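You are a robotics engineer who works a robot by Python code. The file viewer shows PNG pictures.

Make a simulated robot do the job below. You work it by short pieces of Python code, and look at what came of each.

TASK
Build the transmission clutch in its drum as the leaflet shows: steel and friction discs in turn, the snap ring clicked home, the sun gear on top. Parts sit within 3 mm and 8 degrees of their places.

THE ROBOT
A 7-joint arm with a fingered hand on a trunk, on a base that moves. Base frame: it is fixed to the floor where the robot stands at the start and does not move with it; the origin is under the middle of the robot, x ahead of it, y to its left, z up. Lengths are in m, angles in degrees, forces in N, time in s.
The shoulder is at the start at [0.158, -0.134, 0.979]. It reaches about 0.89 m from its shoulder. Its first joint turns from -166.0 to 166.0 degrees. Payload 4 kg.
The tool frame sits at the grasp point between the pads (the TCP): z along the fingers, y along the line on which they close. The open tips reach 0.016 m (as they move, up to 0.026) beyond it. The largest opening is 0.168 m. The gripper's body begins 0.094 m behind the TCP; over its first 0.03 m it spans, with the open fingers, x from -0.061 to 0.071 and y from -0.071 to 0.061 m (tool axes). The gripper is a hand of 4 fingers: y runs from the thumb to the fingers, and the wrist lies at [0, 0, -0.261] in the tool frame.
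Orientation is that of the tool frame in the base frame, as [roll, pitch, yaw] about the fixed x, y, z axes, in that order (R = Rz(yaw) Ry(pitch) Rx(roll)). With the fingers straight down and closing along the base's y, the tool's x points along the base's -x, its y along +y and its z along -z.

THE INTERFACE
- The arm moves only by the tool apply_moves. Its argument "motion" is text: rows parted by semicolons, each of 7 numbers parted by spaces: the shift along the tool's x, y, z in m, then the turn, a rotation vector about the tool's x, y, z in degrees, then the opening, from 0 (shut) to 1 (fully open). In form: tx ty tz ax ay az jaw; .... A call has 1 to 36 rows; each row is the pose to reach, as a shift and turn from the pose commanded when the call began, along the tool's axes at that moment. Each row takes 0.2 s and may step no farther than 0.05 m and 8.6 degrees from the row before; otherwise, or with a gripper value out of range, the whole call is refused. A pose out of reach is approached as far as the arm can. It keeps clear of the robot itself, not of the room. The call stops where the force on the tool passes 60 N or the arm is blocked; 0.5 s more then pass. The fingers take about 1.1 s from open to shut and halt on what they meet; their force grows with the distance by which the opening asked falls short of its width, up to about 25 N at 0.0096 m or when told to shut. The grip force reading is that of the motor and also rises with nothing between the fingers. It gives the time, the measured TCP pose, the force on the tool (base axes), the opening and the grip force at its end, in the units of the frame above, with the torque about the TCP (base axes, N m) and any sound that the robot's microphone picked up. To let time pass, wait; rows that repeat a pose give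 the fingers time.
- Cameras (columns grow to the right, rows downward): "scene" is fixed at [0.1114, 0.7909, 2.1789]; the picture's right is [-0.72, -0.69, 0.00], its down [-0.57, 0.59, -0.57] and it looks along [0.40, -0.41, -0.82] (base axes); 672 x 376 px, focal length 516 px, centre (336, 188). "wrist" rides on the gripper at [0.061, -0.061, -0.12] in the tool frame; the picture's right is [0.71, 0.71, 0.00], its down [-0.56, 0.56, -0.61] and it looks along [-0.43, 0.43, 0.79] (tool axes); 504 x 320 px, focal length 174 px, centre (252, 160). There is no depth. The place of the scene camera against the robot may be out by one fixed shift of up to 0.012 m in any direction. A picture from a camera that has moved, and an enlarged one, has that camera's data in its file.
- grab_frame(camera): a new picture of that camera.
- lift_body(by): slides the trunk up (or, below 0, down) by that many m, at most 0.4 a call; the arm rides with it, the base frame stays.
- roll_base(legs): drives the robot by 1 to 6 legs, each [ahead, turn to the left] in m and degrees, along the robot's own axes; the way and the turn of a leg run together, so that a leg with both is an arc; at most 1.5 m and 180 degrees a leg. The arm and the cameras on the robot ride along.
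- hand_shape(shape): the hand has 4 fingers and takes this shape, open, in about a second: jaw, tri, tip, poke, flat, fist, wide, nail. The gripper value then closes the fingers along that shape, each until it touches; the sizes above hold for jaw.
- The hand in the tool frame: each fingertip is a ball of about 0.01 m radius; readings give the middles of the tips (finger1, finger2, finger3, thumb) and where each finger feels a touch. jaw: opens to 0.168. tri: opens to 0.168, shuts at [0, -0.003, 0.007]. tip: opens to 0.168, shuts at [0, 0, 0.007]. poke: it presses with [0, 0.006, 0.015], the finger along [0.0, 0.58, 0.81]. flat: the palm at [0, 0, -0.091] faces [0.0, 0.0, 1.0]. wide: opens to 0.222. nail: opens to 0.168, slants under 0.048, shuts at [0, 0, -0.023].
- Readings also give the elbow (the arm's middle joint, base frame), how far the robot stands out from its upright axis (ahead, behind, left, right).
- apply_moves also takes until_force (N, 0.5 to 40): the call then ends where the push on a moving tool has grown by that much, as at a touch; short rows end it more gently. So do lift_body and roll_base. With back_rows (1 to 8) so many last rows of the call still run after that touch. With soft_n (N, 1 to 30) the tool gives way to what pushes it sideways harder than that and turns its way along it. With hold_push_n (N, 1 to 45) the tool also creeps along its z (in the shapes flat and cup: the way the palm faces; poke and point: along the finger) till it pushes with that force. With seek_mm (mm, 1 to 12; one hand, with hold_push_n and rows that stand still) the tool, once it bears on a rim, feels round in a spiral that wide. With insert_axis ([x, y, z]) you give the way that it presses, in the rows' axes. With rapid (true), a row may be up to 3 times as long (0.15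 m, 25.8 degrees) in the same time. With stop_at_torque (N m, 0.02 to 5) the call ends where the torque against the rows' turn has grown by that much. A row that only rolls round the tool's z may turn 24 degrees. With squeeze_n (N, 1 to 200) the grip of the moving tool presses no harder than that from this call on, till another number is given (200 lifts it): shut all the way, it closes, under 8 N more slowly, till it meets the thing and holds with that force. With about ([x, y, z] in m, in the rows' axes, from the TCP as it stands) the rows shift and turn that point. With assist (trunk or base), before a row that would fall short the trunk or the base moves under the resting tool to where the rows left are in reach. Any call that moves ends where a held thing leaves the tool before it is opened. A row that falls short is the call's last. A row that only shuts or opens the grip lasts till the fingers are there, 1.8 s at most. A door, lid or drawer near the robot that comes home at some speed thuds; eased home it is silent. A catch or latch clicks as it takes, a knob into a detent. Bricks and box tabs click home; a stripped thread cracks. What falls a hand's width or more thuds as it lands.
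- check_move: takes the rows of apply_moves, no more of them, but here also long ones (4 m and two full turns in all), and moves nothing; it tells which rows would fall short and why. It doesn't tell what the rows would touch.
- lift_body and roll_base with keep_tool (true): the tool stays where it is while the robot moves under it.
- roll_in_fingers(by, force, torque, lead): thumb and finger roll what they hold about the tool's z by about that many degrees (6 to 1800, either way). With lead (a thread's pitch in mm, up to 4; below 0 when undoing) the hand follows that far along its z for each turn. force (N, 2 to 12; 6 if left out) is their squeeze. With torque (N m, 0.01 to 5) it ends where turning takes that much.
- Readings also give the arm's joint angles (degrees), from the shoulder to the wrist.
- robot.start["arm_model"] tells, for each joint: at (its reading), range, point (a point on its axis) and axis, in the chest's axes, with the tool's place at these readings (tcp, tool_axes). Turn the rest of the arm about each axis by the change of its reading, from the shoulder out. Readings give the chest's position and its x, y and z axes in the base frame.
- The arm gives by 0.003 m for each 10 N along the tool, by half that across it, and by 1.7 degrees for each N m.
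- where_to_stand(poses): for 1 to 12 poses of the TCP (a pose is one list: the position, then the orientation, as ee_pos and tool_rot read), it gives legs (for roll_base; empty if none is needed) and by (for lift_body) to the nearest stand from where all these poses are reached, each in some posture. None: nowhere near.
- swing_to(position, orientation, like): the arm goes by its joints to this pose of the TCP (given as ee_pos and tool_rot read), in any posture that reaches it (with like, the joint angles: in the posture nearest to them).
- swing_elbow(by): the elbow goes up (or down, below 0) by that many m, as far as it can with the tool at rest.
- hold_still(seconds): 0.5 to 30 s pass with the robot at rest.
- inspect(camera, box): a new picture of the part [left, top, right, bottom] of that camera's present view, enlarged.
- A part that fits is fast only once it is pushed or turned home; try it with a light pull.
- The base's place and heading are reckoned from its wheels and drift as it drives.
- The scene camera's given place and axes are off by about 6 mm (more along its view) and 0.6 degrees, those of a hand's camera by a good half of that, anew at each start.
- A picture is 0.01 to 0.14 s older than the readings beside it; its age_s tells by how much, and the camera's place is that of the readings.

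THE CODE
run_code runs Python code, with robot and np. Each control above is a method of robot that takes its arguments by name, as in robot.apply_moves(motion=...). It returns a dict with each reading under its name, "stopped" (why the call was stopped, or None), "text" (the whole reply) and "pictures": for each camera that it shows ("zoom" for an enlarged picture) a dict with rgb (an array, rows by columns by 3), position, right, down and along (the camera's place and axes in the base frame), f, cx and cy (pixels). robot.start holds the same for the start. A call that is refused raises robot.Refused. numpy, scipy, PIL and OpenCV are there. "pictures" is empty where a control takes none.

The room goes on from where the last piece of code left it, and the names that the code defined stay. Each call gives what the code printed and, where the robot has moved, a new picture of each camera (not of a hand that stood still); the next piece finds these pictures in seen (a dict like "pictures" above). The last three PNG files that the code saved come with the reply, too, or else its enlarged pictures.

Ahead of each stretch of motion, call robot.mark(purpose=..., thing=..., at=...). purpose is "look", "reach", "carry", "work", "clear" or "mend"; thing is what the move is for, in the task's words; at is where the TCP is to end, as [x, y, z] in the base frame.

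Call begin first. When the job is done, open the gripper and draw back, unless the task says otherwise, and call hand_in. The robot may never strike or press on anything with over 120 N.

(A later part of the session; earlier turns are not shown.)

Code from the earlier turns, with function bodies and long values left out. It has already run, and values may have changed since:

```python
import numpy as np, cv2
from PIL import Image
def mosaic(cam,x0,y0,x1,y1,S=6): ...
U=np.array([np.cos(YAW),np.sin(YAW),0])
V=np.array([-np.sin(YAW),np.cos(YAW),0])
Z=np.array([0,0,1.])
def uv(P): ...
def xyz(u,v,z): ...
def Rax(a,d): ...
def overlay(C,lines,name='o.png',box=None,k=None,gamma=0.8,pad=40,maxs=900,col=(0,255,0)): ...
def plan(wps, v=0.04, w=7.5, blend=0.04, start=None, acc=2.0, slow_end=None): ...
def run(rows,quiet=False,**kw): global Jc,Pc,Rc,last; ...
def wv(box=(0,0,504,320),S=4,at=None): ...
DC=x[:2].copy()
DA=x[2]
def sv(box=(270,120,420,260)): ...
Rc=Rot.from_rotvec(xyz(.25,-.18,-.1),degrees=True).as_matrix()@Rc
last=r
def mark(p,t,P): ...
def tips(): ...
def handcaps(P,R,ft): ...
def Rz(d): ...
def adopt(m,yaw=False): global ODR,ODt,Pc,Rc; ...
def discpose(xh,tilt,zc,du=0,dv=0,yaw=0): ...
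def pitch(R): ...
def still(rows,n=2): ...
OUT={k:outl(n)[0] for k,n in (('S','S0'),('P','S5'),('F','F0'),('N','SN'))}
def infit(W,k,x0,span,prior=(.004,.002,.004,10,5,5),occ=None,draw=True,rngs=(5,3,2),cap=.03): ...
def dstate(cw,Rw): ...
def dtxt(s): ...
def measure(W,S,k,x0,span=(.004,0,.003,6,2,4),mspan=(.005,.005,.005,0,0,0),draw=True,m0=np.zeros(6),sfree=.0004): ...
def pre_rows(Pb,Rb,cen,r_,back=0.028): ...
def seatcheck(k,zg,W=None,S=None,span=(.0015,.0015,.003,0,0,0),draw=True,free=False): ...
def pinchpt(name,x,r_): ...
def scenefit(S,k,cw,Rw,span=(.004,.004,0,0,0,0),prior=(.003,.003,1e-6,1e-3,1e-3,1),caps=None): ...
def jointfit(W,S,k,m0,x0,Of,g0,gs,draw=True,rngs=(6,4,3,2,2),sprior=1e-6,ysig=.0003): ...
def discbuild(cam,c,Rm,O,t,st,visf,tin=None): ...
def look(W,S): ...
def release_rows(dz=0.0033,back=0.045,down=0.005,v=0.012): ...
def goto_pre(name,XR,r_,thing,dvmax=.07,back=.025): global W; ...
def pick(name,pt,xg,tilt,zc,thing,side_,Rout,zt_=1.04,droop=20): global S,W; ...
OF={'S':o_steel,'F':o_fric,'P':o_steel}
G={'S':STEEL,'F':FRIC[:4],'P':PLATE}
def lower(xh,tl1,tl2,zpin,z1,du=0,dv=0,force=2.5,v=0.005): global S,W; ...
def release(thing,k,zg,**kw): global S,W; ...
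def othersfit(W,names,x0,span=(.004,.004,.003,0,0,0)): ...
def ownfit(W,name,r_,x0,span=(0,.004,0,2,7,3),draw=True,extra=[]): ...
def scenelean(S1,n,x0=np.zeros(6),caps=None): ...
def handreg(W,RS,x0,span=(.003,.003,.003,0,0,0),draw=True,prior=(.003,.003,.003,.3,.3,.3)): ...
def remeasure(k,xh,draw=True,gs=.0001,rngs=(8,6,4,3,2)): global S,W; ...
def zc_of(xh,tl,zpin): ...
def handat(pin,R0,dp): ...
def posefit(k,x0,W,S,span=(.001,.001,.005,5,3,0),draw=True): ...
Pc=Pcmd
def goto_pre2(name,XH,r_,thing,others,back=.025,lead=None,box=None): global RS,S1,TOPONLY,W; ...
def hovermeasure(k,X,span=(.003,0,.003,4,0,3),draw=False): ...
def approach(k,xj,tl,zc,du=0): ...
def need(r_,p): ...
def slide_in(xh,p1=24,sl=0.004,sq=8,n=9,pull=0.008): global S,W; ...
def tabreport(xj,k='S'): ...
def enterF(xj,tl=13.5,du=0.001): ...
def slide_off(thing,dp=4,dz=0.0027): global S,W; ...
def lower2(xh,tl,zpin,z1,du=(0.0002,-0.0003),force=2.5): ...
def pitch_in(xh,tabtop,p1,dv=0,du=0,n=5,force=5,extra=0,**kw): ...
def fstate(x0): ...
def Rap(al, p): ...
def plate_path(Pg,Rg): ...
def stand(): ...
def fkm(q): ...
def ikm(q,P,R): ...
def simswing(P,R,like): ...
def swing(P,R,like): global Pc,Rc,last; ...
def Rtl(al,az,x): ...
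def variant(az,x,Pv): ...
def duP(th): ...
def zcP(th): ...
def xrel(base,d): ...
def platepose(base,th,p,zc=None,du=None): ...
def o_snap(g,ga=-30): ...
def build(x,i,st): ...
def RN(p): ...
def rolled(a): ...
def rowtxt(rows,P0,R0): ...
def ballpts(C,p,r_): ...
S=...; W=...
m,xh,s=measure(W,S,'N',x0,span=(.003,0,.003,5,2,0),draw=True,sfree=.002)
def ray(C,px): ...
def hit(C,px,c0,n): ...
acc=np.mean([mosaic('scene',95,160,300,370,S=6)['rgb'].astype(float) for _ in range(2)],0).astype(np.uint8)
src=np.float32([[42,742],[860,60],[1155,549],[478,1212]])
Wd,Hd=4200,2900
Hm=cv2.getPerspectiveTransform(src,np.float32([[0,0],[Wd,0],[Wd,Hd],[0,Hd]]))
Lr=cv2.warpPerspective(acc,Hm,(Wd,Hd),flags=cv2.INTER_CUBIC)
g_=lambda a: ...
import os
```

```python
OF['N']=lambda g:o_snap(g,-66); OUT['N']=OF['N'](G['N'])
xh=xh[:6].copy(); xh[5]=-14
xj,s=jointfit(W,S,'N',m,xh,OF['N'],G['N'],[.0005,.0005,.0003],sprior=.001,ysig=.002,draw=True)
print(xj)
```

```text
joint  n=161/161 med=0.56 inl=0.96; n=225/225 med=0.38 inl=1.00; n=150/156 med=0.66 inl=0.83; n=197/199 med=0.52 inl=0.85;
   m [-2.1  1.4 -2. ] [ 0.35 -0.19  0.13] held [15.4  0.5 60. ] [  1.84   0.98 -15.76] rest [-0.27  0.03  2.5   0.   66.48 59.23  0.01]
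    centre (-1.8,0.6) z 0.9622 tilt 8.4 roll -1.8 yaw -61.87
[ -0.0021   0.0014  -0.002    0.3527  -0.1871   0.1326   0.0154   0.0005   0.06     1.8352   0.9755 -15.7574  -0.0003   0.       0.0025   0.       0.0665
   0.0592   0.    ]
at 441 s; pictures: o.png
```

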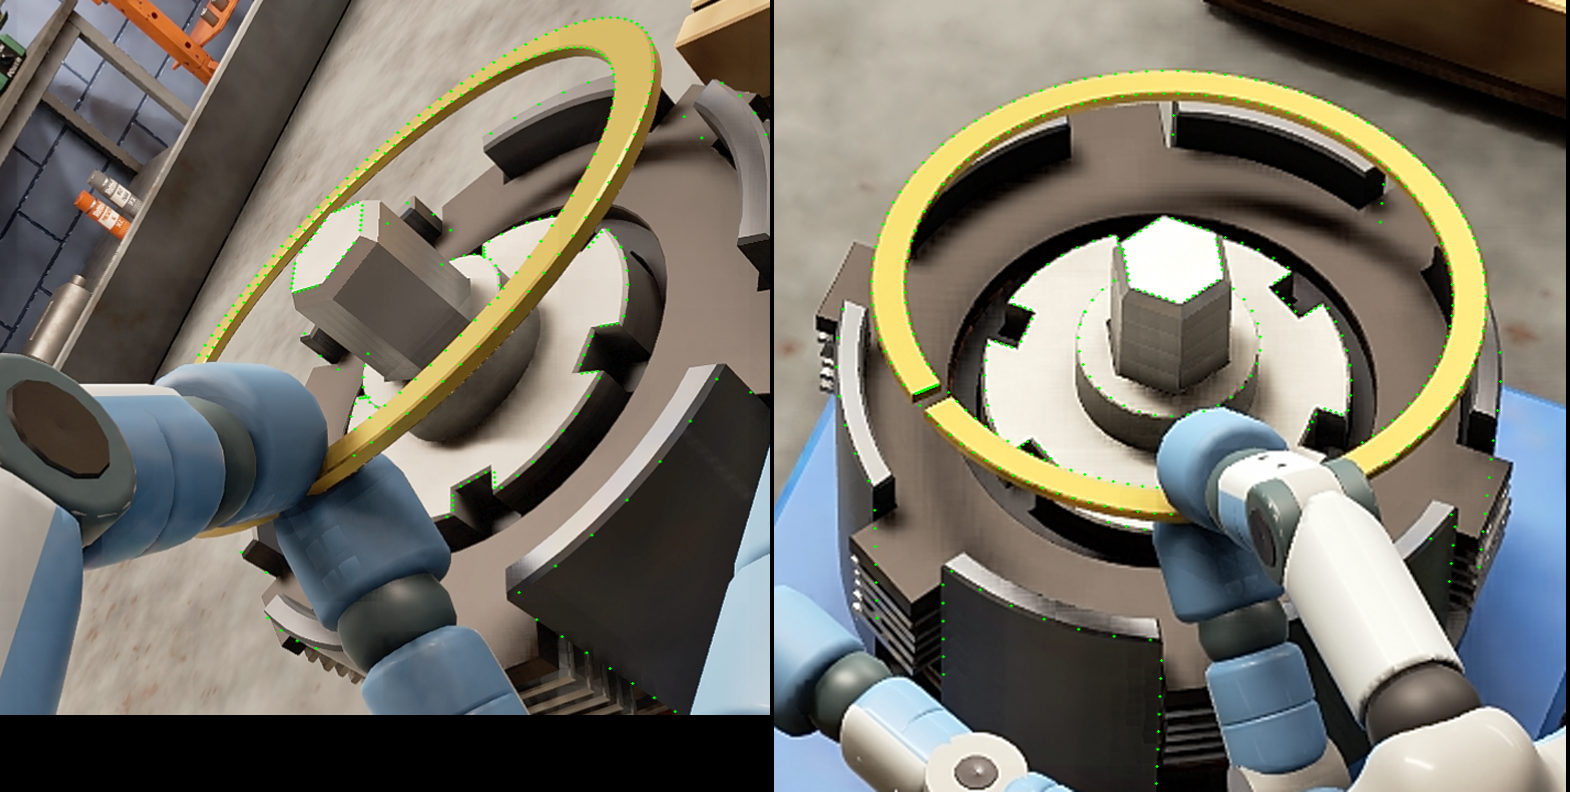

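```python
adopt(xj[:6]); xhN=xj[6:12].copy(); G['N']=[0.0665,0.0592,0.002]; OUT['N']=OF['N'](G['N'])
YN=-24; eF=Rz(DA+YN)@U; tN=Rz(DA+YN)@V
def ringpose(tl,zc,b,yaw=YN): e=uv(Rz(DA+yaw)@U); return discpose(xhN,tl,zc,b*e[0],b*e[1],yaw)
wps=[(*ringpose(tl,zc,b,yw),0) for tl,zc,b,yw in [(11,0.9615,0.0,-50),(14,0.960,0.001,-37),(17,0.9575,0.0022,YN)]]
rows1=plan(wps,v=0.02,w=6,blend=0.01,acc=1.5,slow_end=1.5); print(len(rows1))
P2,R2=ringpose(17,0.9222+0.0665*np.sin(np.radians(17))+0.0012,0.0027)
pin2=P2+R2[:,2]*0.006; print('pinch',uv(pin2),np.linalg.norm(uv(pin2)[:2]-DC),'pitch',pitch(R2))
def pitchrows(P,R,dp,z1,out,n):
    pin=P+R[:,2]*0.006; rows=[]
    for t in np.linspace(0,1,n+1)[1:]:
        Rr=Rax(tN,dp*t)@R; rows.append((pin+Z*(z1-pin[2])*t-eF*out*t-Rr[:,2]*0.006,Rr,0))
    return rows
rows3=pitchrows(P2,R2,42,0.9515,0.0025,7); P3,R3,_=rows3[-1]; print(pitch(R3),uv(R3[:,0]),uv(R3[:,1]),uv(R3[:,2]))
allr=rows1+[(P2,R2,0)]+rows3+[(P3+Z*0.03,R3,0.15)]
print(robot.check_move(motion=rowtxt(allr,Pc,Rc))['text'].split('\n')[0])
st,cz=stand(); q=np.array(last['joint angles'])
for p,R,j in allr:
    o=ikm(q,p,R); q=o[0] if isinstance(o,tuple) else o; print(np.round(q))
print([ (a['range']) for a in robot.start['arm_model']['joints']] if 'joints' in robot.start['arm_model'] else robot.start['arm_model'].keys())
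```

```text
8
pinch [ 0.638  -0.0957  0.9617] 0.05734078126816506 pitch 14.511572654107045
53.89255148941707 [-0.2435 -0.9437 -0.224 ] [-0.7714  0.3284 -0.5451] [ 0.5879  0.0401 -0.8079]
every row is in reach
[ -80.   60.   59.   83.   67.  -17. -130.]
[ -75.   57.   52.   98.   63.  -24. -127.]
[ -70.   54.   45.  110.   59.  -32. -126.]
[ -63.   50.   39.  121.   55.  -40. -127.]
[ -54.   43.   32.  131.   49.  -48. -129.]
[ -40.   28.   26.  141.   46.  -54. -131.]
[ -26.   11.   23.  147.   47.  -56. -128.]
[ -19.    1.   21.  147.   47.  -56. -127.]
[ -22.    5.   27.  147.   51.  -60. -123.]
[   1.  -33.   21.  147.   51.  -40. -120.]
[  26.  -66.   19.  136.   45.  -23. -127.]
[  37.  -74.   19.  127.   37.  -13. -135.]
[  40.  -75.   18.  122.   30.   -5. -140.]
[  41.  -72.   17.  118.   23.    3. -143.]
[  42.  -70.   17.  113.   18.   11. -145.]
[  43.  -67.   18.  108.   12.   19. -145.]
[  43.  -66.   15.  105.   13.   25. -147.]
dict_keys(['at', 'range', 'point', 'axis', 'slides', 'tcp', 'tool_axes'])
at 441 s; pictures: scene, wrist
```

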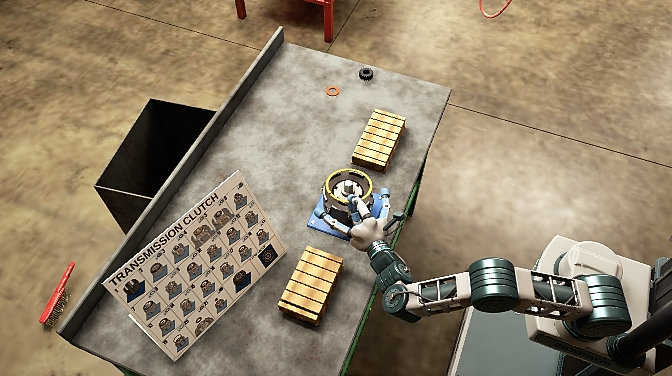

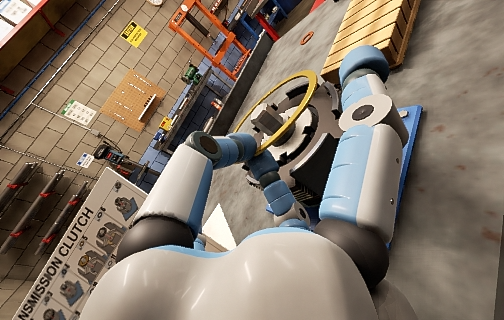

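```python
am=robot.start['arm_model']; print(am['range']); print(am['point']); print(am['slides'])
print(st,cz)
q=np.array(last['joint angles']); p_,R_=fkm(q); print(uv(p_),uv(Pc))
sh=xyz(st[0],st[1],cz)+Rz(st[2])@np.array(am['point'][1]); print('shoulder',uv(sh))
for p,R,j in [(Pc,Rc,0)]+allr: w=p-R[:,2]*0.261; print(uv(w).round(3),np.linalg.norm(w-sh).round(3))
Pd,Rd=discpose(np.r_[0,0,.072,5,0,0],11,0.95); w=Pd-Rd[:,2]*.261; print('disc',uv(w),np.linalg.norm(w-sh))
print(robot.check_move(motion=rowtxt(allr,Pc,Rc))['text'])
```

```text
[[-164.0, 164.0], [-135.0, 135.0], [-84.0, 118.0], [2.0, 147.0], [-84.0, 84.0], [-115.0, 115.0], [-172.0, 172.0]]
[[0.06, 0.0, -0.1597], [0.1575, -0.1343, -0.0797], [0.1575, -0.1343, 0.0001], [0.1873, -0.14, 0.2631], [0.3912, -0.1788, 0.3173], [0.4645, -0.1927, 0.3238], [0.4645, -0.1927, 0.2538]]
[False, False, False, False, False, False, False]
(np.float64(-0.04596063066856673), np.float64(-0.1272927619330214), np.float64(21.859014478247367)) 1.066507696269892
[ 0.6529 -0.0593  0.9727] [ 0.6537 -0.0586  0.9725]
shoulder [ 0.112  -0.261   0.9868]
[0.471 0.126 0.999] 0.528
[0.461 0.115 1.002] 0.513
[0.441 0.091 1.01 ] 0.482
[0.424 0.064 1.017] 0.452
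[0.409 0.036 1.024] 0.421
[0.396 0.006 1.03 ] 0.392
[ 0.388 -0.025  1.036] 0.366
[ 0.383 -0.05   1.041] 0.348
[ 0.381 -0.063  1.043] 0.339
[ 0.382 -0.063  1.029] 0.337
[ 0.389 -0.066  1.053] 0.345
[ 0.399 -0.07   1.076] 0.356
[ 0.411 -0.076  1.098] 0.369
[ 0.425 -0.082  1.118] 0.384
[ 0.441 -0.089  1.136] 0.4
[ 0.459 -0.097  1.153] 0.418
[ 0.479 -0.105  1.167] 0.437
[ 0.479 -0.105  1.197] 0.451
disc [ 0.354  -0.1195  0.9918] 0.2804008111685245
every row is in reach
fingertips at the last pose, as now bent (base frame): [[0.634, 0.05, 0.963], [0.617, 0.145, 0.98], [0.612, 0.24, 1.007], [0.629, 0.145, 0.989]]
at 441 s; pictures: scene, wrist
```

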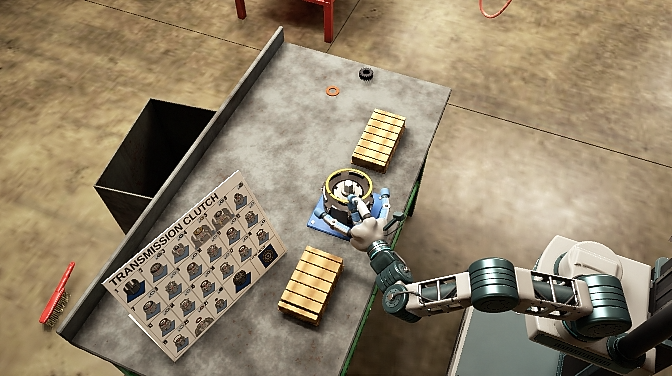

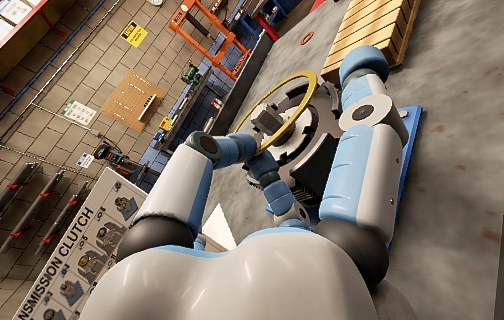

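```python
wps=[(*ringpose(tl,zc,b,yw),0) for tl,zc,b,yw in [(11,0.9625,0.0,-50),(14,0.9625,0.001,-37),(17,0.9605,0.0022,YN)]]
rows1=plan(wps,v=0.02,w=5,blend=0.01,acc=1.5,slow_end=2); print(len(rows1))
ck=robot.check_move(motion=rowtxt(still(rows1,3),Pc,Rc))['text'].split('\n')[0]; print(ck)
if 'every row is in reach' in ck:
    mark('carry','snap ring',P2); r=run(still(rows1,3)); tips()
    W=wv((100,0,400,240),5); S=sv()
    m,xh,s=measure(W,S,'N',xhN,span=(.002,0,.002,2,1,0),draw=False,sfree=.002)
    xj,s=jointfit(W,S,'N',m,xh[:6],OF['N'],G['N'],[.0001]*3,sprior=.001,ysig=.002,draw=True)
```

```text
10
every row is in reach
F [ 0.2  0.4 -0.6] T [-0.02  0.04  0.01] w 0.0009 g 25.3 q [10, -51, 27, 147, 68, -38, -105] | touch: [None, [0.0008, 0.0015, 0.0064], None, [0.0001, -0.0002, 0.0045]]
   cam-tcp [ 0.6319 -0.0939  0.9807] err mm [ 0.1  0.8 -0.2] deg [-0.38 -0.42  0.56]
   tips [-0.0003, 0.0079, 0.0067] [0.0005, -0.007, 0.0052]
  drumreg n=146 med=0.49 inl=0.82 [ 0.8 -1.2  0.7] [-0.17 -0.01  0.47]
  scene only  n=218/219 med=0.33 inl=0.96; [14.6  0.4 59.7] [  1.79   1.01 -16.05]
  both  n=160/160 med=0.48 inl=0.96; n=218/219 med=0.35 inl=0.96; [14.9  0.8 60.7] [  2.03   0.95 -15.99] scene shift [-0.6 -0.1]
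   centre (3.7,-1.2) z 0.9607 tilt 17.1 roll 0.3 yaw -23.73
  joint  n=159/159 med=0.48 inl=0.96; n=218/219 med=0.30 inl=0.96; n=154/161 med=0.47 inl=0.82; n=231/235 med=0.47 inl=0.88;
   m [ 0.7 -1.3  0.6] [-0.22 -0.08  0.51] held [14.9  0.5 60.1] [  2.1    0.96 -16.04] rest [-0.07  0.09  2.5   0.   66.49 59.21  1.98]
    centre (3.1,-1.2) z 0.9611 tilt 17.1 roll 0.3 yaw -23.75
at 446 s; pictures: scene, wrist, o.png
```

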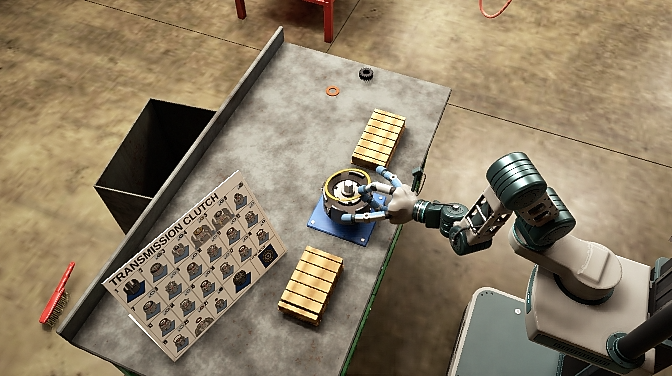

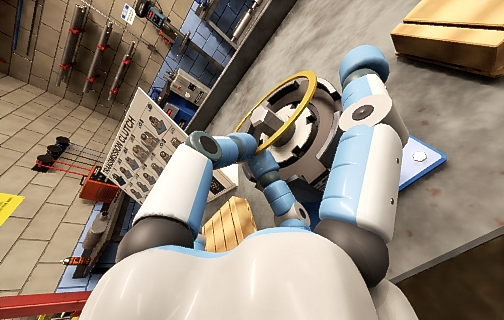

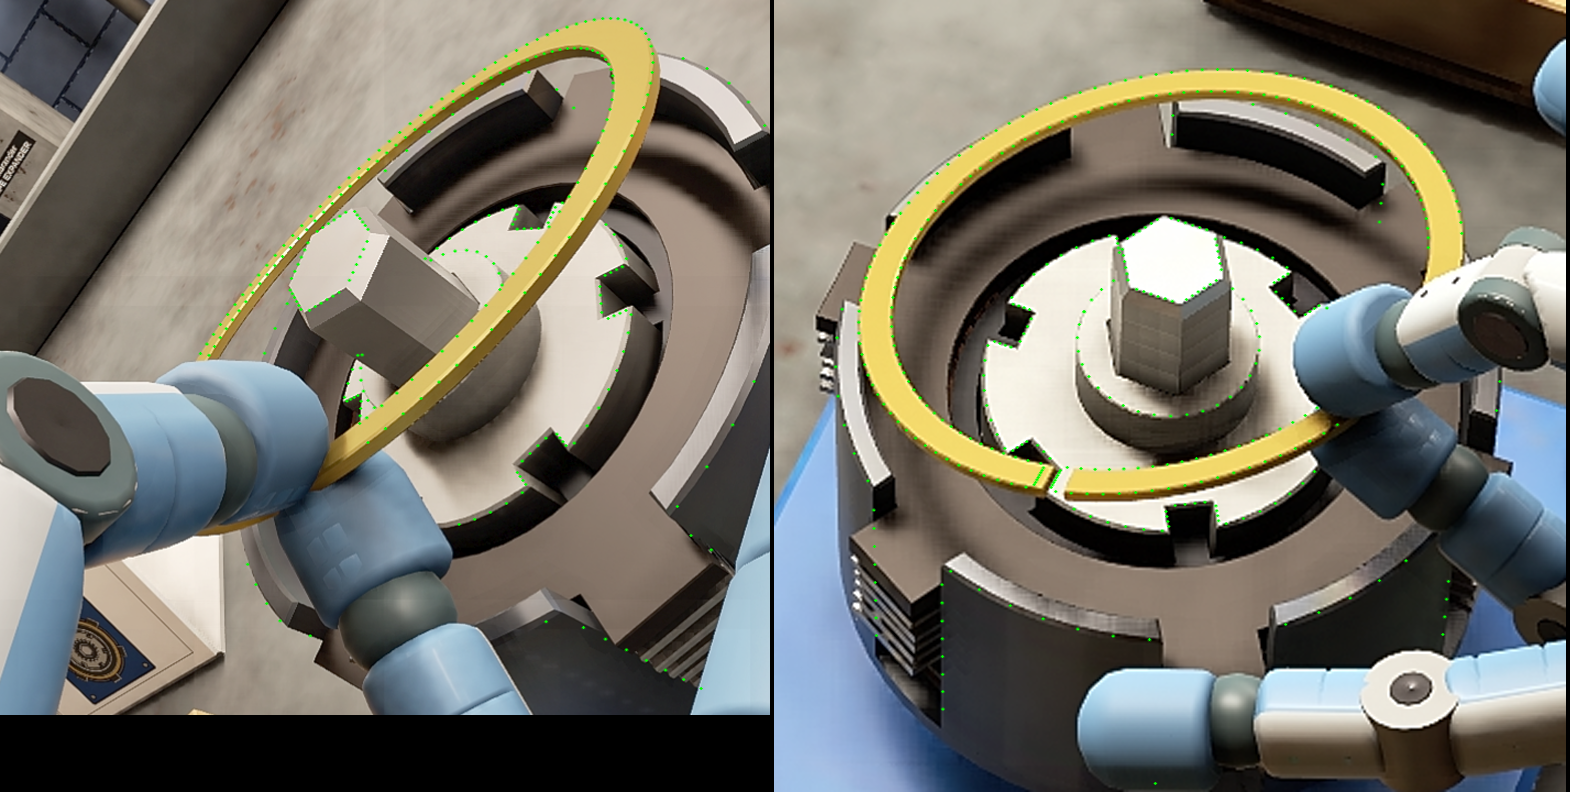

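```python
adopt(xj[:6]); xhN=xj[6:12].copy()
zf=lambda tl:0.9222+0.0665*np.sin(np.radians(tl))+0.0012
rows2=plan([(*ringpose(17.3,0.957,0.0019),0),(*ringpose(17.5,0.950,0.0019),0),(*ringpose(17.5,zf(17.5),0.0025),0)],v=0.005,w=1,blend=0.001,acc=1,slow_end=1)
ck=robot.check_move(motion=rowtxt(still(rows2,1),Pc,Rc))['text'].split('\n')[0]; print(ck,len(rows2))
if 'every row is in reach' in ck:
    r=run(still(rows2,1),until_force=3); tips()
    xj,s=remeasure('N',xhN,draw=True)
```

```text
every row is in reach 5
F [-0.   0.4 -0.6] T [-0.    0.02  0.01] w 0.0011 g 25.0 q [20, -66, 33, 141, 69, -33, -103] | touch: [None, [0.0006, 0.0019, 0.0059], None, [-0.0002, -0.0015, 0.0044]]
   cam-tcp [ 0.6325 -0.0958  0.965 ] err mm [ 0.5 -0.   0.8] deg [-0.1  -0.39 -0.25]
   tips [-0.0003, 0.0079, 0.0067] [0.0005, -0.007, 0.0052]
  joint  n=139/141 med=0.47 inl=0.93; n=219/219 med=0.23 inl=0.97; n=162/174 med=0.43 inl=0.88; n=230/235 med=0.49 inl=0.86;
   m [ 0.2 -0.6  1.2] [ 0.01  0.03 -0.06] held [14.4  0.2 59.9] [  2.43   1.03 -13.8 ] rest [-0.1   0.16  2.5   0.   66.5  59.18  2.02]
    centre (2.3,-1.0) z 0.9445 tilt 17.9 roll -0.7 yaw -21.92
at 448 s; pictures: scene, wrist, o.png
```

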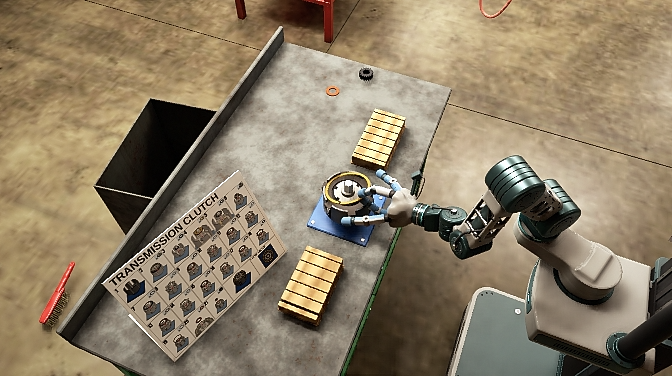

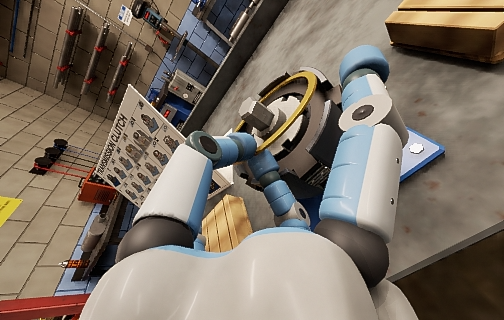

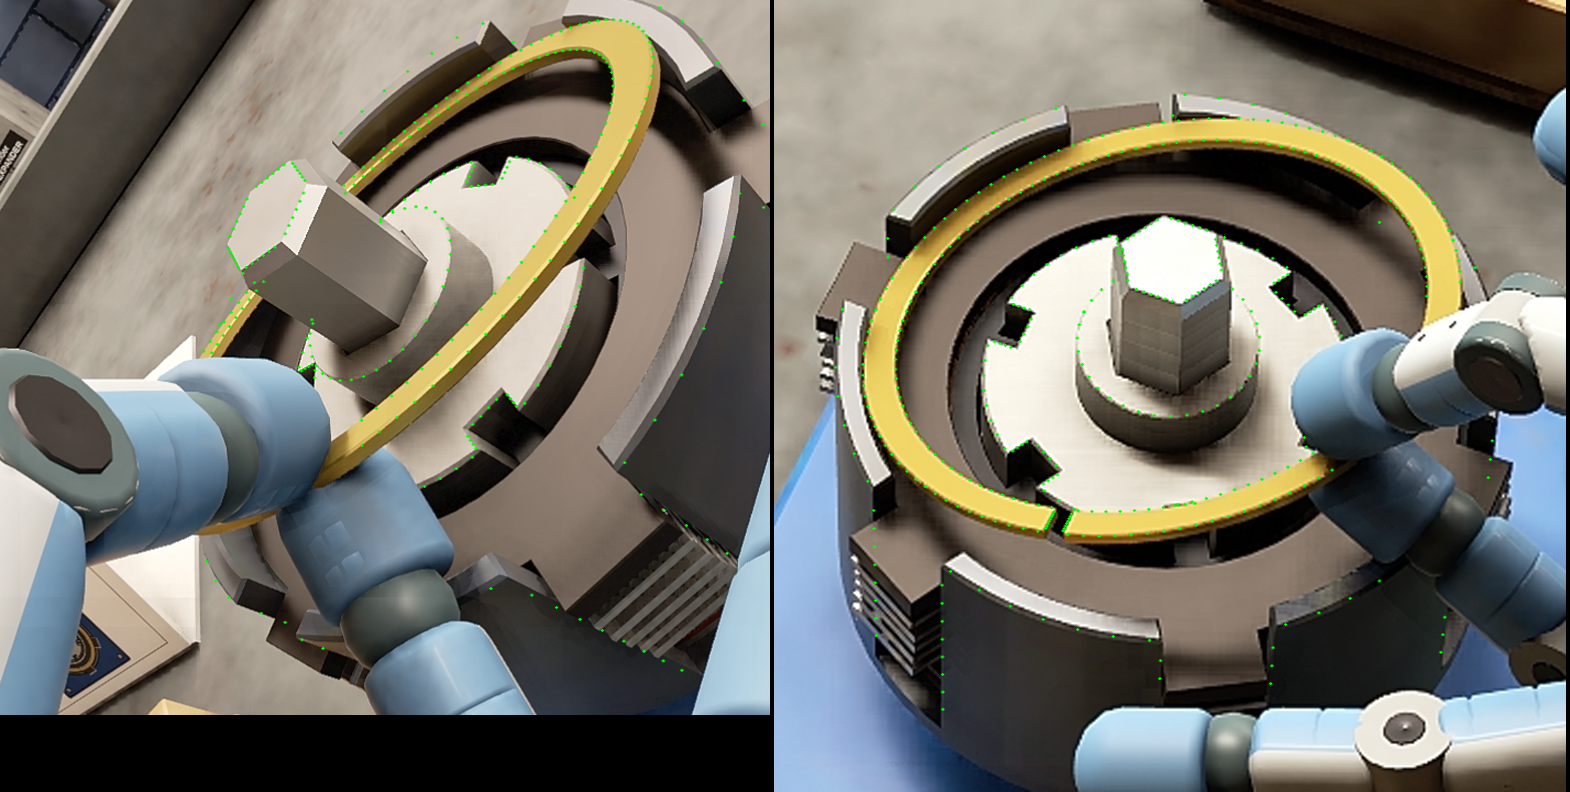

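```python
adopt(xj[:6]); xhN=xj[6:12].copy()
rows3=pitchrows(Pc,Rc,44,0.9525,0.0021,11)
ck=robot.check_move(motion=rowtxt(still(rows3,1),Pc,Rc))['text'].split('\n')[0]; print(ck,len(rows3),pitch(rows3[-1][1]))
if 'every row is in reach' in ck:
    mark('carry','snap ring',rows3[-1][0])
    r=run(still(rows3,1),until_force=7,squeeze_n=10); tips()
    W=wv((100,0,400,240),5); S=sv()
    x,m,(cw,Rw)=posefit('N',[0.0015,-0.0006,0.938,12,-5,-22],W,S,span=(.002,.002,.004,4,4,0))
```

```text
every row is in reach 11 55.77767521932735
F [0.6 0.7 0.6] T [ 0.01  0.01 -0.01] w 0.0 g 10.1 q [29, -47, 12, 115, 8, 19, -148]
   cam-tcp [ 0.633  -0.0961  0.9571] err mm [ 0.4  0.4 -0.3] deg [-0.05 -0.19  0.01]
   tips [0.0005, 0.0044, 0.0052] [0.0002, -0.0058, 0.005]
  drumreg n=130 med=0.48 inl=0.79 [ 1.7  0.6 -0.1] [-0.05  0.   -0.47]
  pose  n=155/187 med=0.92 inl=0.59; n=86/167 med=1.25 inl=0.47; centre (1.7,0.7) z 0.9411 tilt 7.6 roll 3.9 yaw -18.91
at 451 s; pictures: scene, wrist, o.png
```

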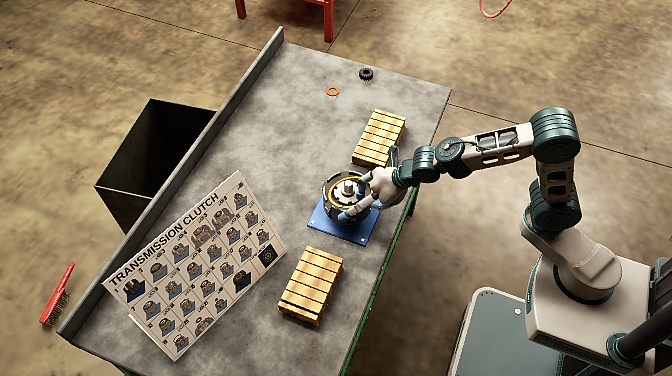

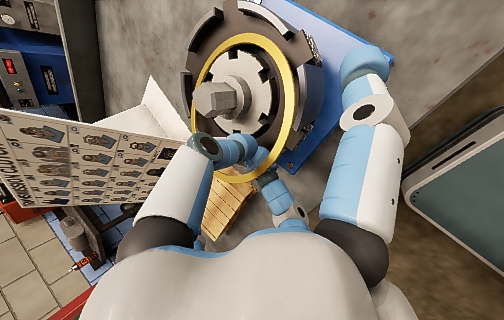

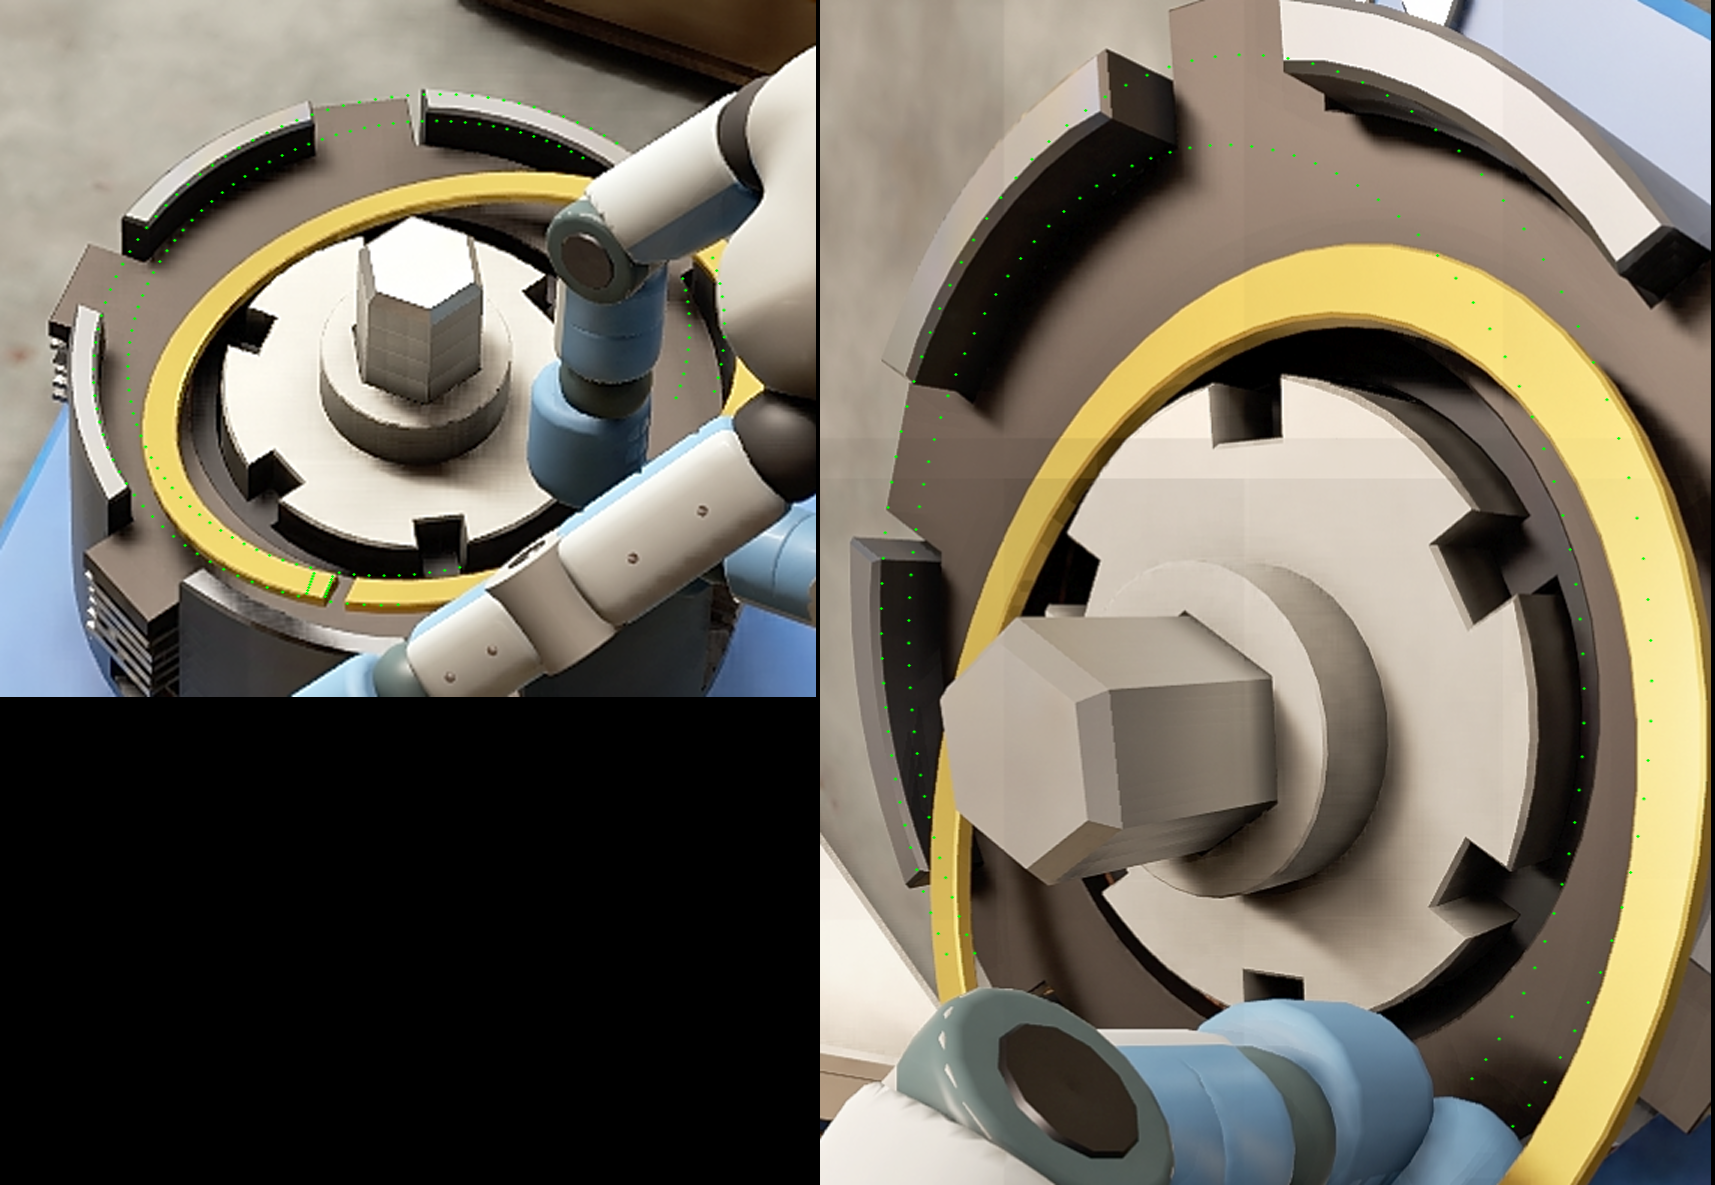

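```python
print(last['text'])
W=wv((130,0,400,260),5)
x,m,(cw,Rw)=posefit('N',[-0.015,0.006,0.937,12,-5,-22],W,S,span=(.008,.008,.006,6,6,0),draw=False)
x,m,(cw,Rw)=posefit('N',x,W,S,span=(.001,.001,.001,1,1,6))
print(x,m)
```

```text
clock: 450.6
ee_pos: [0.62, 0.1443, 0.9574]
tool_rot: [-148.1, 13.6, -84.3]
wrist_force: [0.3, 0.9, 0.6]
ft_torque: [0.01, 0.01, -0.01]
gripper_width: 0.0
grip_force: 10.1
shape: tip
fingertips: [[0.0982, -0.0005, 0.0044], [0.0005, 0.0044, 0.0052], [-0.098, 0.0003, 0.0044], [0.0002, -0.0058, 0.005]]
joint angles: [28.6, -46.7, 11.9, 114.8, 7.7, 19.4, -147.6]
elbow: [0.2896, -0.0728, 1.3175]
joints allow a turn about the tool's z of: [330.0, -20.0]
trunk travel left (down, up): [-0.55, 0.04]
robot x, y, heading: [-0.0034, -0.1276, 20.8]
stands out: [0.72, 0.258, 0.267, 0.267]
chest position: [-0.0032, -0.1255, 1.0658]
chest axes: [[0.9341, 0.357, 0.0], [-0.357, 0.9341, 0.0], [0.0001, 0.0, 1.0]]
  drumreg n=129 med=0.52 inl=0.82 [ 1.8  0.7 -0.1] [-0.05 -0.01 -0.51]
  pose  n=160/171 med=0.62 inl=0.86; n=179/179 med=0.44 inl=0.94; centre (-11.4,8.3) z 0.9438 tilt 18.4 roll -1.4 yaw -23.46
  drumreg n=94 med=0.56 inl=0.73 [ 1.7  0.6 -0.1] [ 0.01 -0.02 -0.4 ]
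  pose  n=160/171 med=0.58 inl=0.88; n=178/178 med=0.48 inl=0.94; centre (-11.5,8.3) z 0.9439 tilt 18.4 roll -1.3 yaw -23.53
[ -0.0115   0.0083   0.9439  18.414    1.4228 -23.0817] [ 0.0017  0.0006 -0.0001  0.0104 -0.0238 -0.4028]
at 451 s; pictures: o.png
```

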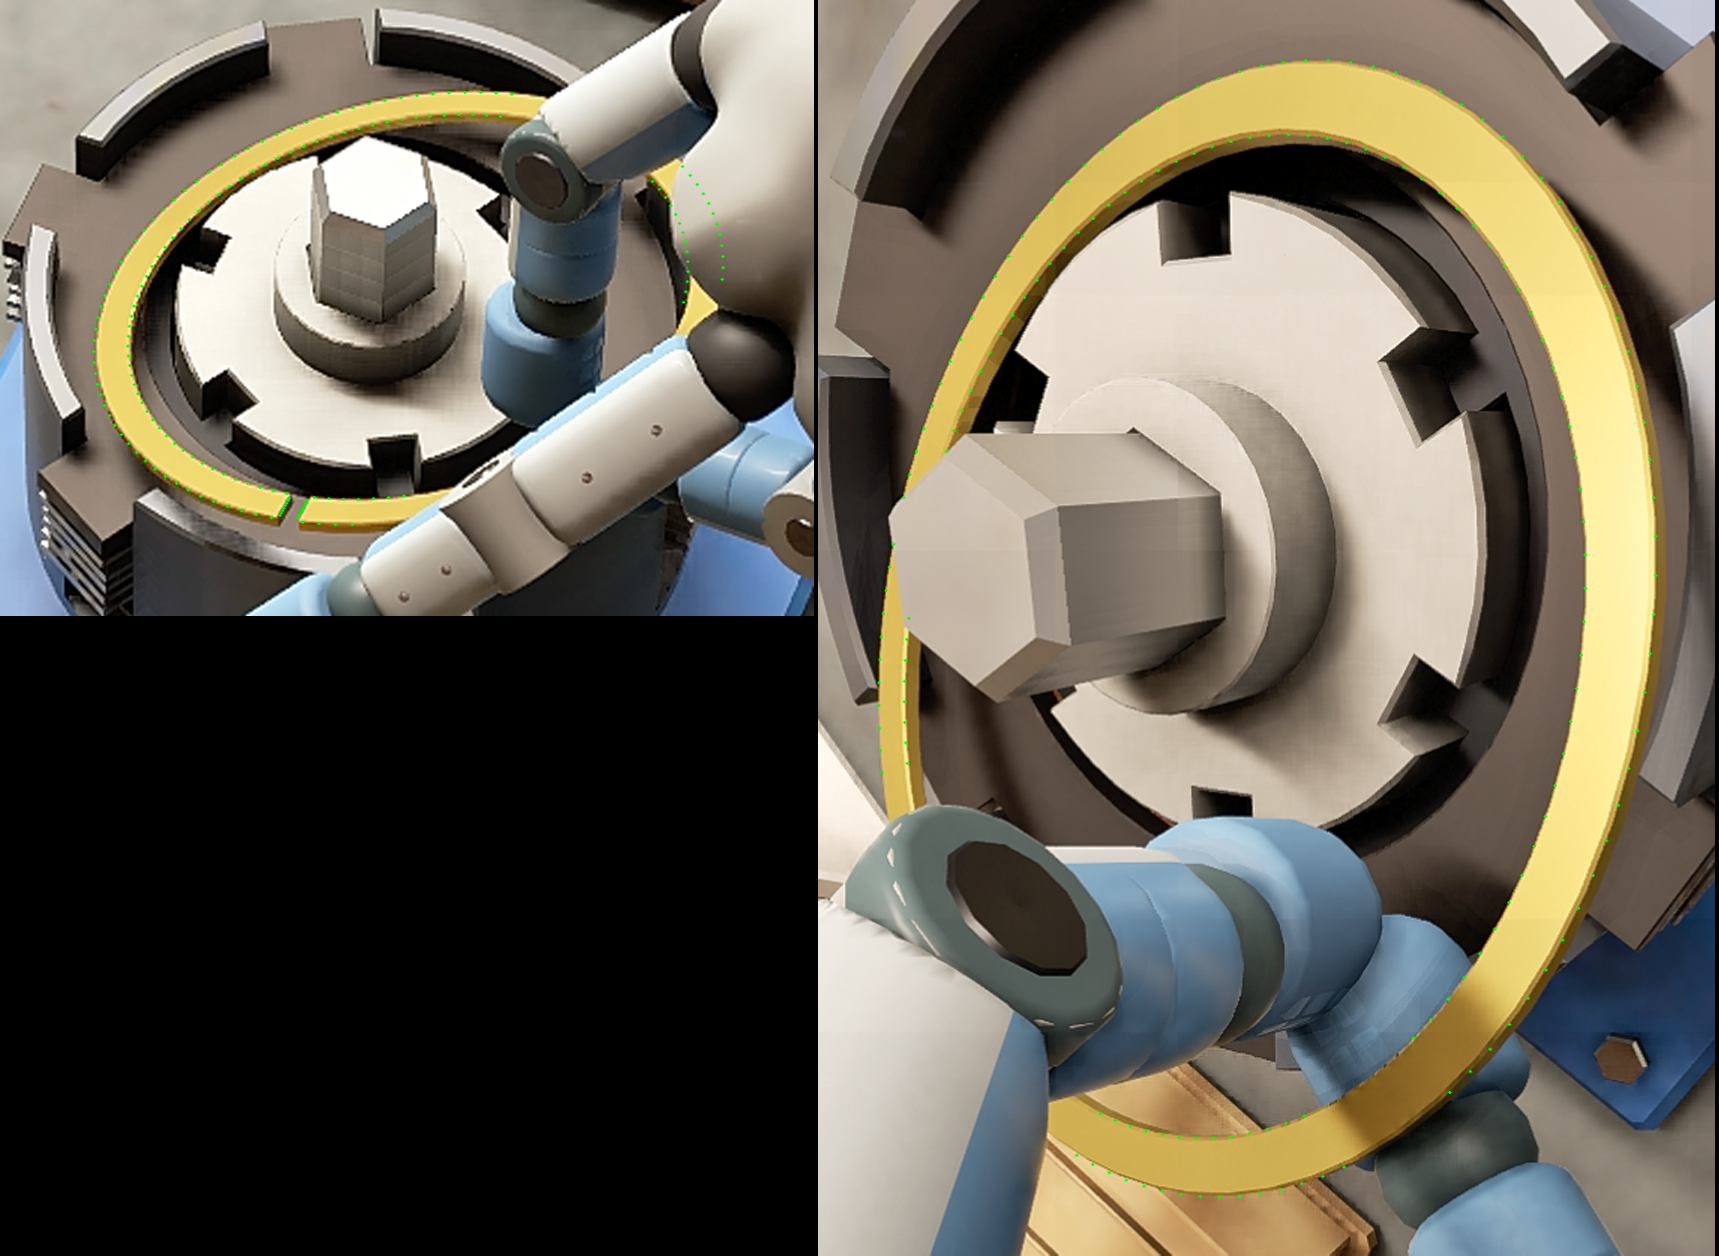

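```python
adopt(m)
th=np.radians(np.arange(0,360,.5)); E=cw+(np.c_[np.cos(th),np.sin(th)]*0.0665)@Rw[:,:2].T-Rw[:,2]*0.00125
Et=(E-Pc)@Rc; B=np.array(last['fingertips'][1]); d=np.array([0,np.sin(np.radians(40)),-np.cos(np.radians(40))])
s_=(Et-B)@d; dist=np.linalg.norm(Et-B-s_[:,None]*d,axis=1); dist[s_<0]=1; i=dist.argmin(); print('K tool',Et[i],s_[i],dist[i],uv(E[i])-np.r_[DC,0])
i0=E[:,2].argmin(); print('low',uv(E[i0])-np.r_[DC,0])
print('ball',uv(Pc+Rc@B)-np.r_[DC,0],'thumb',uv(Pc+Rc@np.array(last['fingertips'][3]))-np.r_[DC,0],'link dir',uv(Rc@d))
Kt=Et[i].copy(); K0=E[i].copy(); L0=E[i0].copy()
caps=handcaps(Pc,Rc,last['fingertips'])
S2=sv((290,140,420,250)); 
pts=[np.linspace(a,b,12) for a,b,r_ in caps]
overlay(S2,pts+[K0[None]],'o.png',k=1.2,pad=20)
```

```text
K tool [-0.0005  0.0107 -0.0137] 0.018545330967450053 0.007355400116484599 [-0.073   0.0246  0.9633]
low [ 0.0442 -0.0205  0.9217]
ball [-0.0577  0.0225  0.9507] thumb [-0.0497  0.0192  0.9562] link dir [-0.9352  0.1808  0.3044]
at 451 s; pictures: o.png
```

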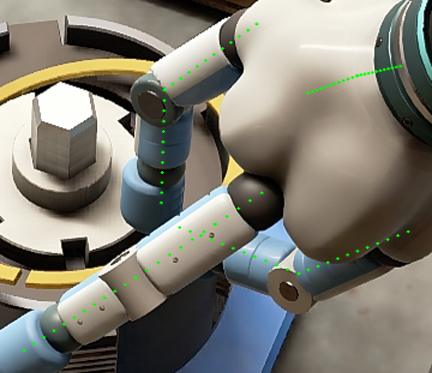

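```python
e2=Rz(-15)@U; t2=Rz(-15)@V
aa=np.radians(np.arange(0,360,6))
shaft=np.array([xyz(DC[0]+.0138*np.cos(a),DC[1]+.0138*np.sin(a),z) for a in aa for z in np.arange(.942,.9717,.003)]+[xyz(DC[0]+.02*np.cos(a),DC[1]+.02*np.sin(a),.9411) for a in aa])
aa=np.radians(np.arange(0,360,1))
wall=np.array([xyz(DC[0]+r_*np.cos(a),DC[1]+r_*np.sin(a),.9338) for a in aa for r_ in(.069,.071,.073) if 10<(np.degrees(a)-DA)%60<50])
def segd(a,b,X): v=b-a; t=np.clip((X-a)@v/(v@v),0,1); return np.linalg.norm(X-a-t[:,None]*v,axis=1).min()
def ftj(j): y=0.005 if j==0 else 0.009+0.084*j; return [[.1,0,.004],[0,y,.006],[-.1,0,.004],[0,-y,.006]]
def rep(rows):
    for P,R,j in rows:
        c=handcaps(P,R,ftj(j)); b=uv(P+R@np.array(ftj(j)[1]))-np.r_[DC,0]
        print('p %.0f j %.2f ball r %.1f z %.4f | finger-wall %.1f thumb-shaft %.1f'%(pitch(R),j,np.linalg.norm(b[:2])*1000,b[2],segd(*c[2][:2],wall)*1000,segd(*c[6][:2],shaft)*1000))
def slideplan(dp,n=6):
    K1=xyz(DC[0],DC[1],0.9633)-e2*0.0592; rows=[]
    for t in np.linspace(0,1,n+1)[1:]:
        R=Rax(t2,dp*t)@Rc; ts=min(1,t*1.0); rows.append((K0+(K1-K0)*ts-R@Kt,R,0))
    return rows
for dp in (15,20,25): print(dp); rep(slideplan(dp)[-1:])
```

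```text
15
p 69 j 0.00 ball r 48.0 z 0.9463 | finger-wall 20.6 thumb-shaft 12.9
20
p 73 j 0.00 ball r 49.5 z 0.9454 | finger-wall 19.9 thumb-shaft 10.7
25
p 76 j 0.00 ball r 51.1 z 0.9446 | finger-wall 19.1 thumb-shaft 8.3
at 451 s; pictures: none, as the robot has not moved
```

```python
e2=Rz(-17)@U; t2=Rz(-17)@V
def ballpose(r_,z,R,j,lat=0):
    B=xyz(DC[0],DC[1],z)-e2*r_+t2*lat; return (B-R@np.array([0,0.009+0.084*j,0.0065]),R,j)
R0=Rc.copy()
rowsM=[ballpose(.0655,.9505,R0,0.0,.0045),ballpose(.070,.9495,R0,.025,.004),ballpose(.075,.9485,R0,.05,.0035),ballpose(.080,.947,R0,.07,.003),ballpose(.0835,.9462,R0,.07,.003),ballpose(.0845,.946,R0,.07,.003)][1:]
rowsM[0]=ballpose(.0685,.950,R0,.025,.004)
for p,R,j in rowsM: print((uv(p-Pc)*1000).round(1))
rep(rowsM)
ck=robot.check_move(motion=rowtxt(still(rowsM,1),Pc,Rc))['text'].split('\n')[0]; print(ck)
if 'every row is in reach' in ck:
    mark('mend','snap ring',rowsM[-1][0])
    r=run(still(rowsM,1),squeeze_n=200); tips()
    W=wv((130,0,400,260),5); S=sv()
    x,m,(cw,Rw)=posefit('N',[-0.013,0.008,0.939,13.5,1,-23],W,S,span=(.004,.004,.005,6,4,0))
```

```text
[-2.3 -1.4  3.7]
[-7.  -0.7  3.2]
[-10.6  -0.3   2.6]
[-13.9   0.7   1.8]
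[-14.9   1.    1.6]
p 56 j 0.03 ball r 68.9 z 0.9504 | finger-wall 16.1 thumb-shaft 33.6
p 56 j 0.05 ball r 75.3 z 0.9489 | finger-wall 15.0 thumb-shaft 36.8
p 56 j 0.07 ball r 80.3 z 0.9474 | finger-wall 15.4 thumb-shaft 39.1
p 56 j 0.07 ball r 83.8 z 0.9466 | finger-wall 17.0 thumb-shaft 42.4
p 56 j 0.07 ball r 84.8 z 0.9464 | finger-wall 17.5 thumb-shaft 43.4
every row is in reach
F [0.1 0.3 0.1] T [ 0.    0.   -0.01] w 0.0116 g 0.1 q [29, -48, 9, 118, 8, 19, -147]
   cam-tcp [ 0.6203 -0.096   0.9576] err mm [ 0.9 -1.1 -1.4] deg [-0.08 -0.22  0.42]
   tips [0.0003, 0.0157, 0.0074] [0.0003, -0.0153, 0.0072]
  drumreg n=148 med=0.56 inl=0.78 [-0.2 -0.1 -0.5] [-0.07  0.13 -0.03]
  pose  n=186/186 med=0.49 inl=0.91; n=171/172 med=0.54 inl=0.91; centre (-15.4,7.3) z 0.9376 tilt 13.0 roll -1.0 yaw -21.85
at 452 s; pictures: scene, wrist, o.png
```

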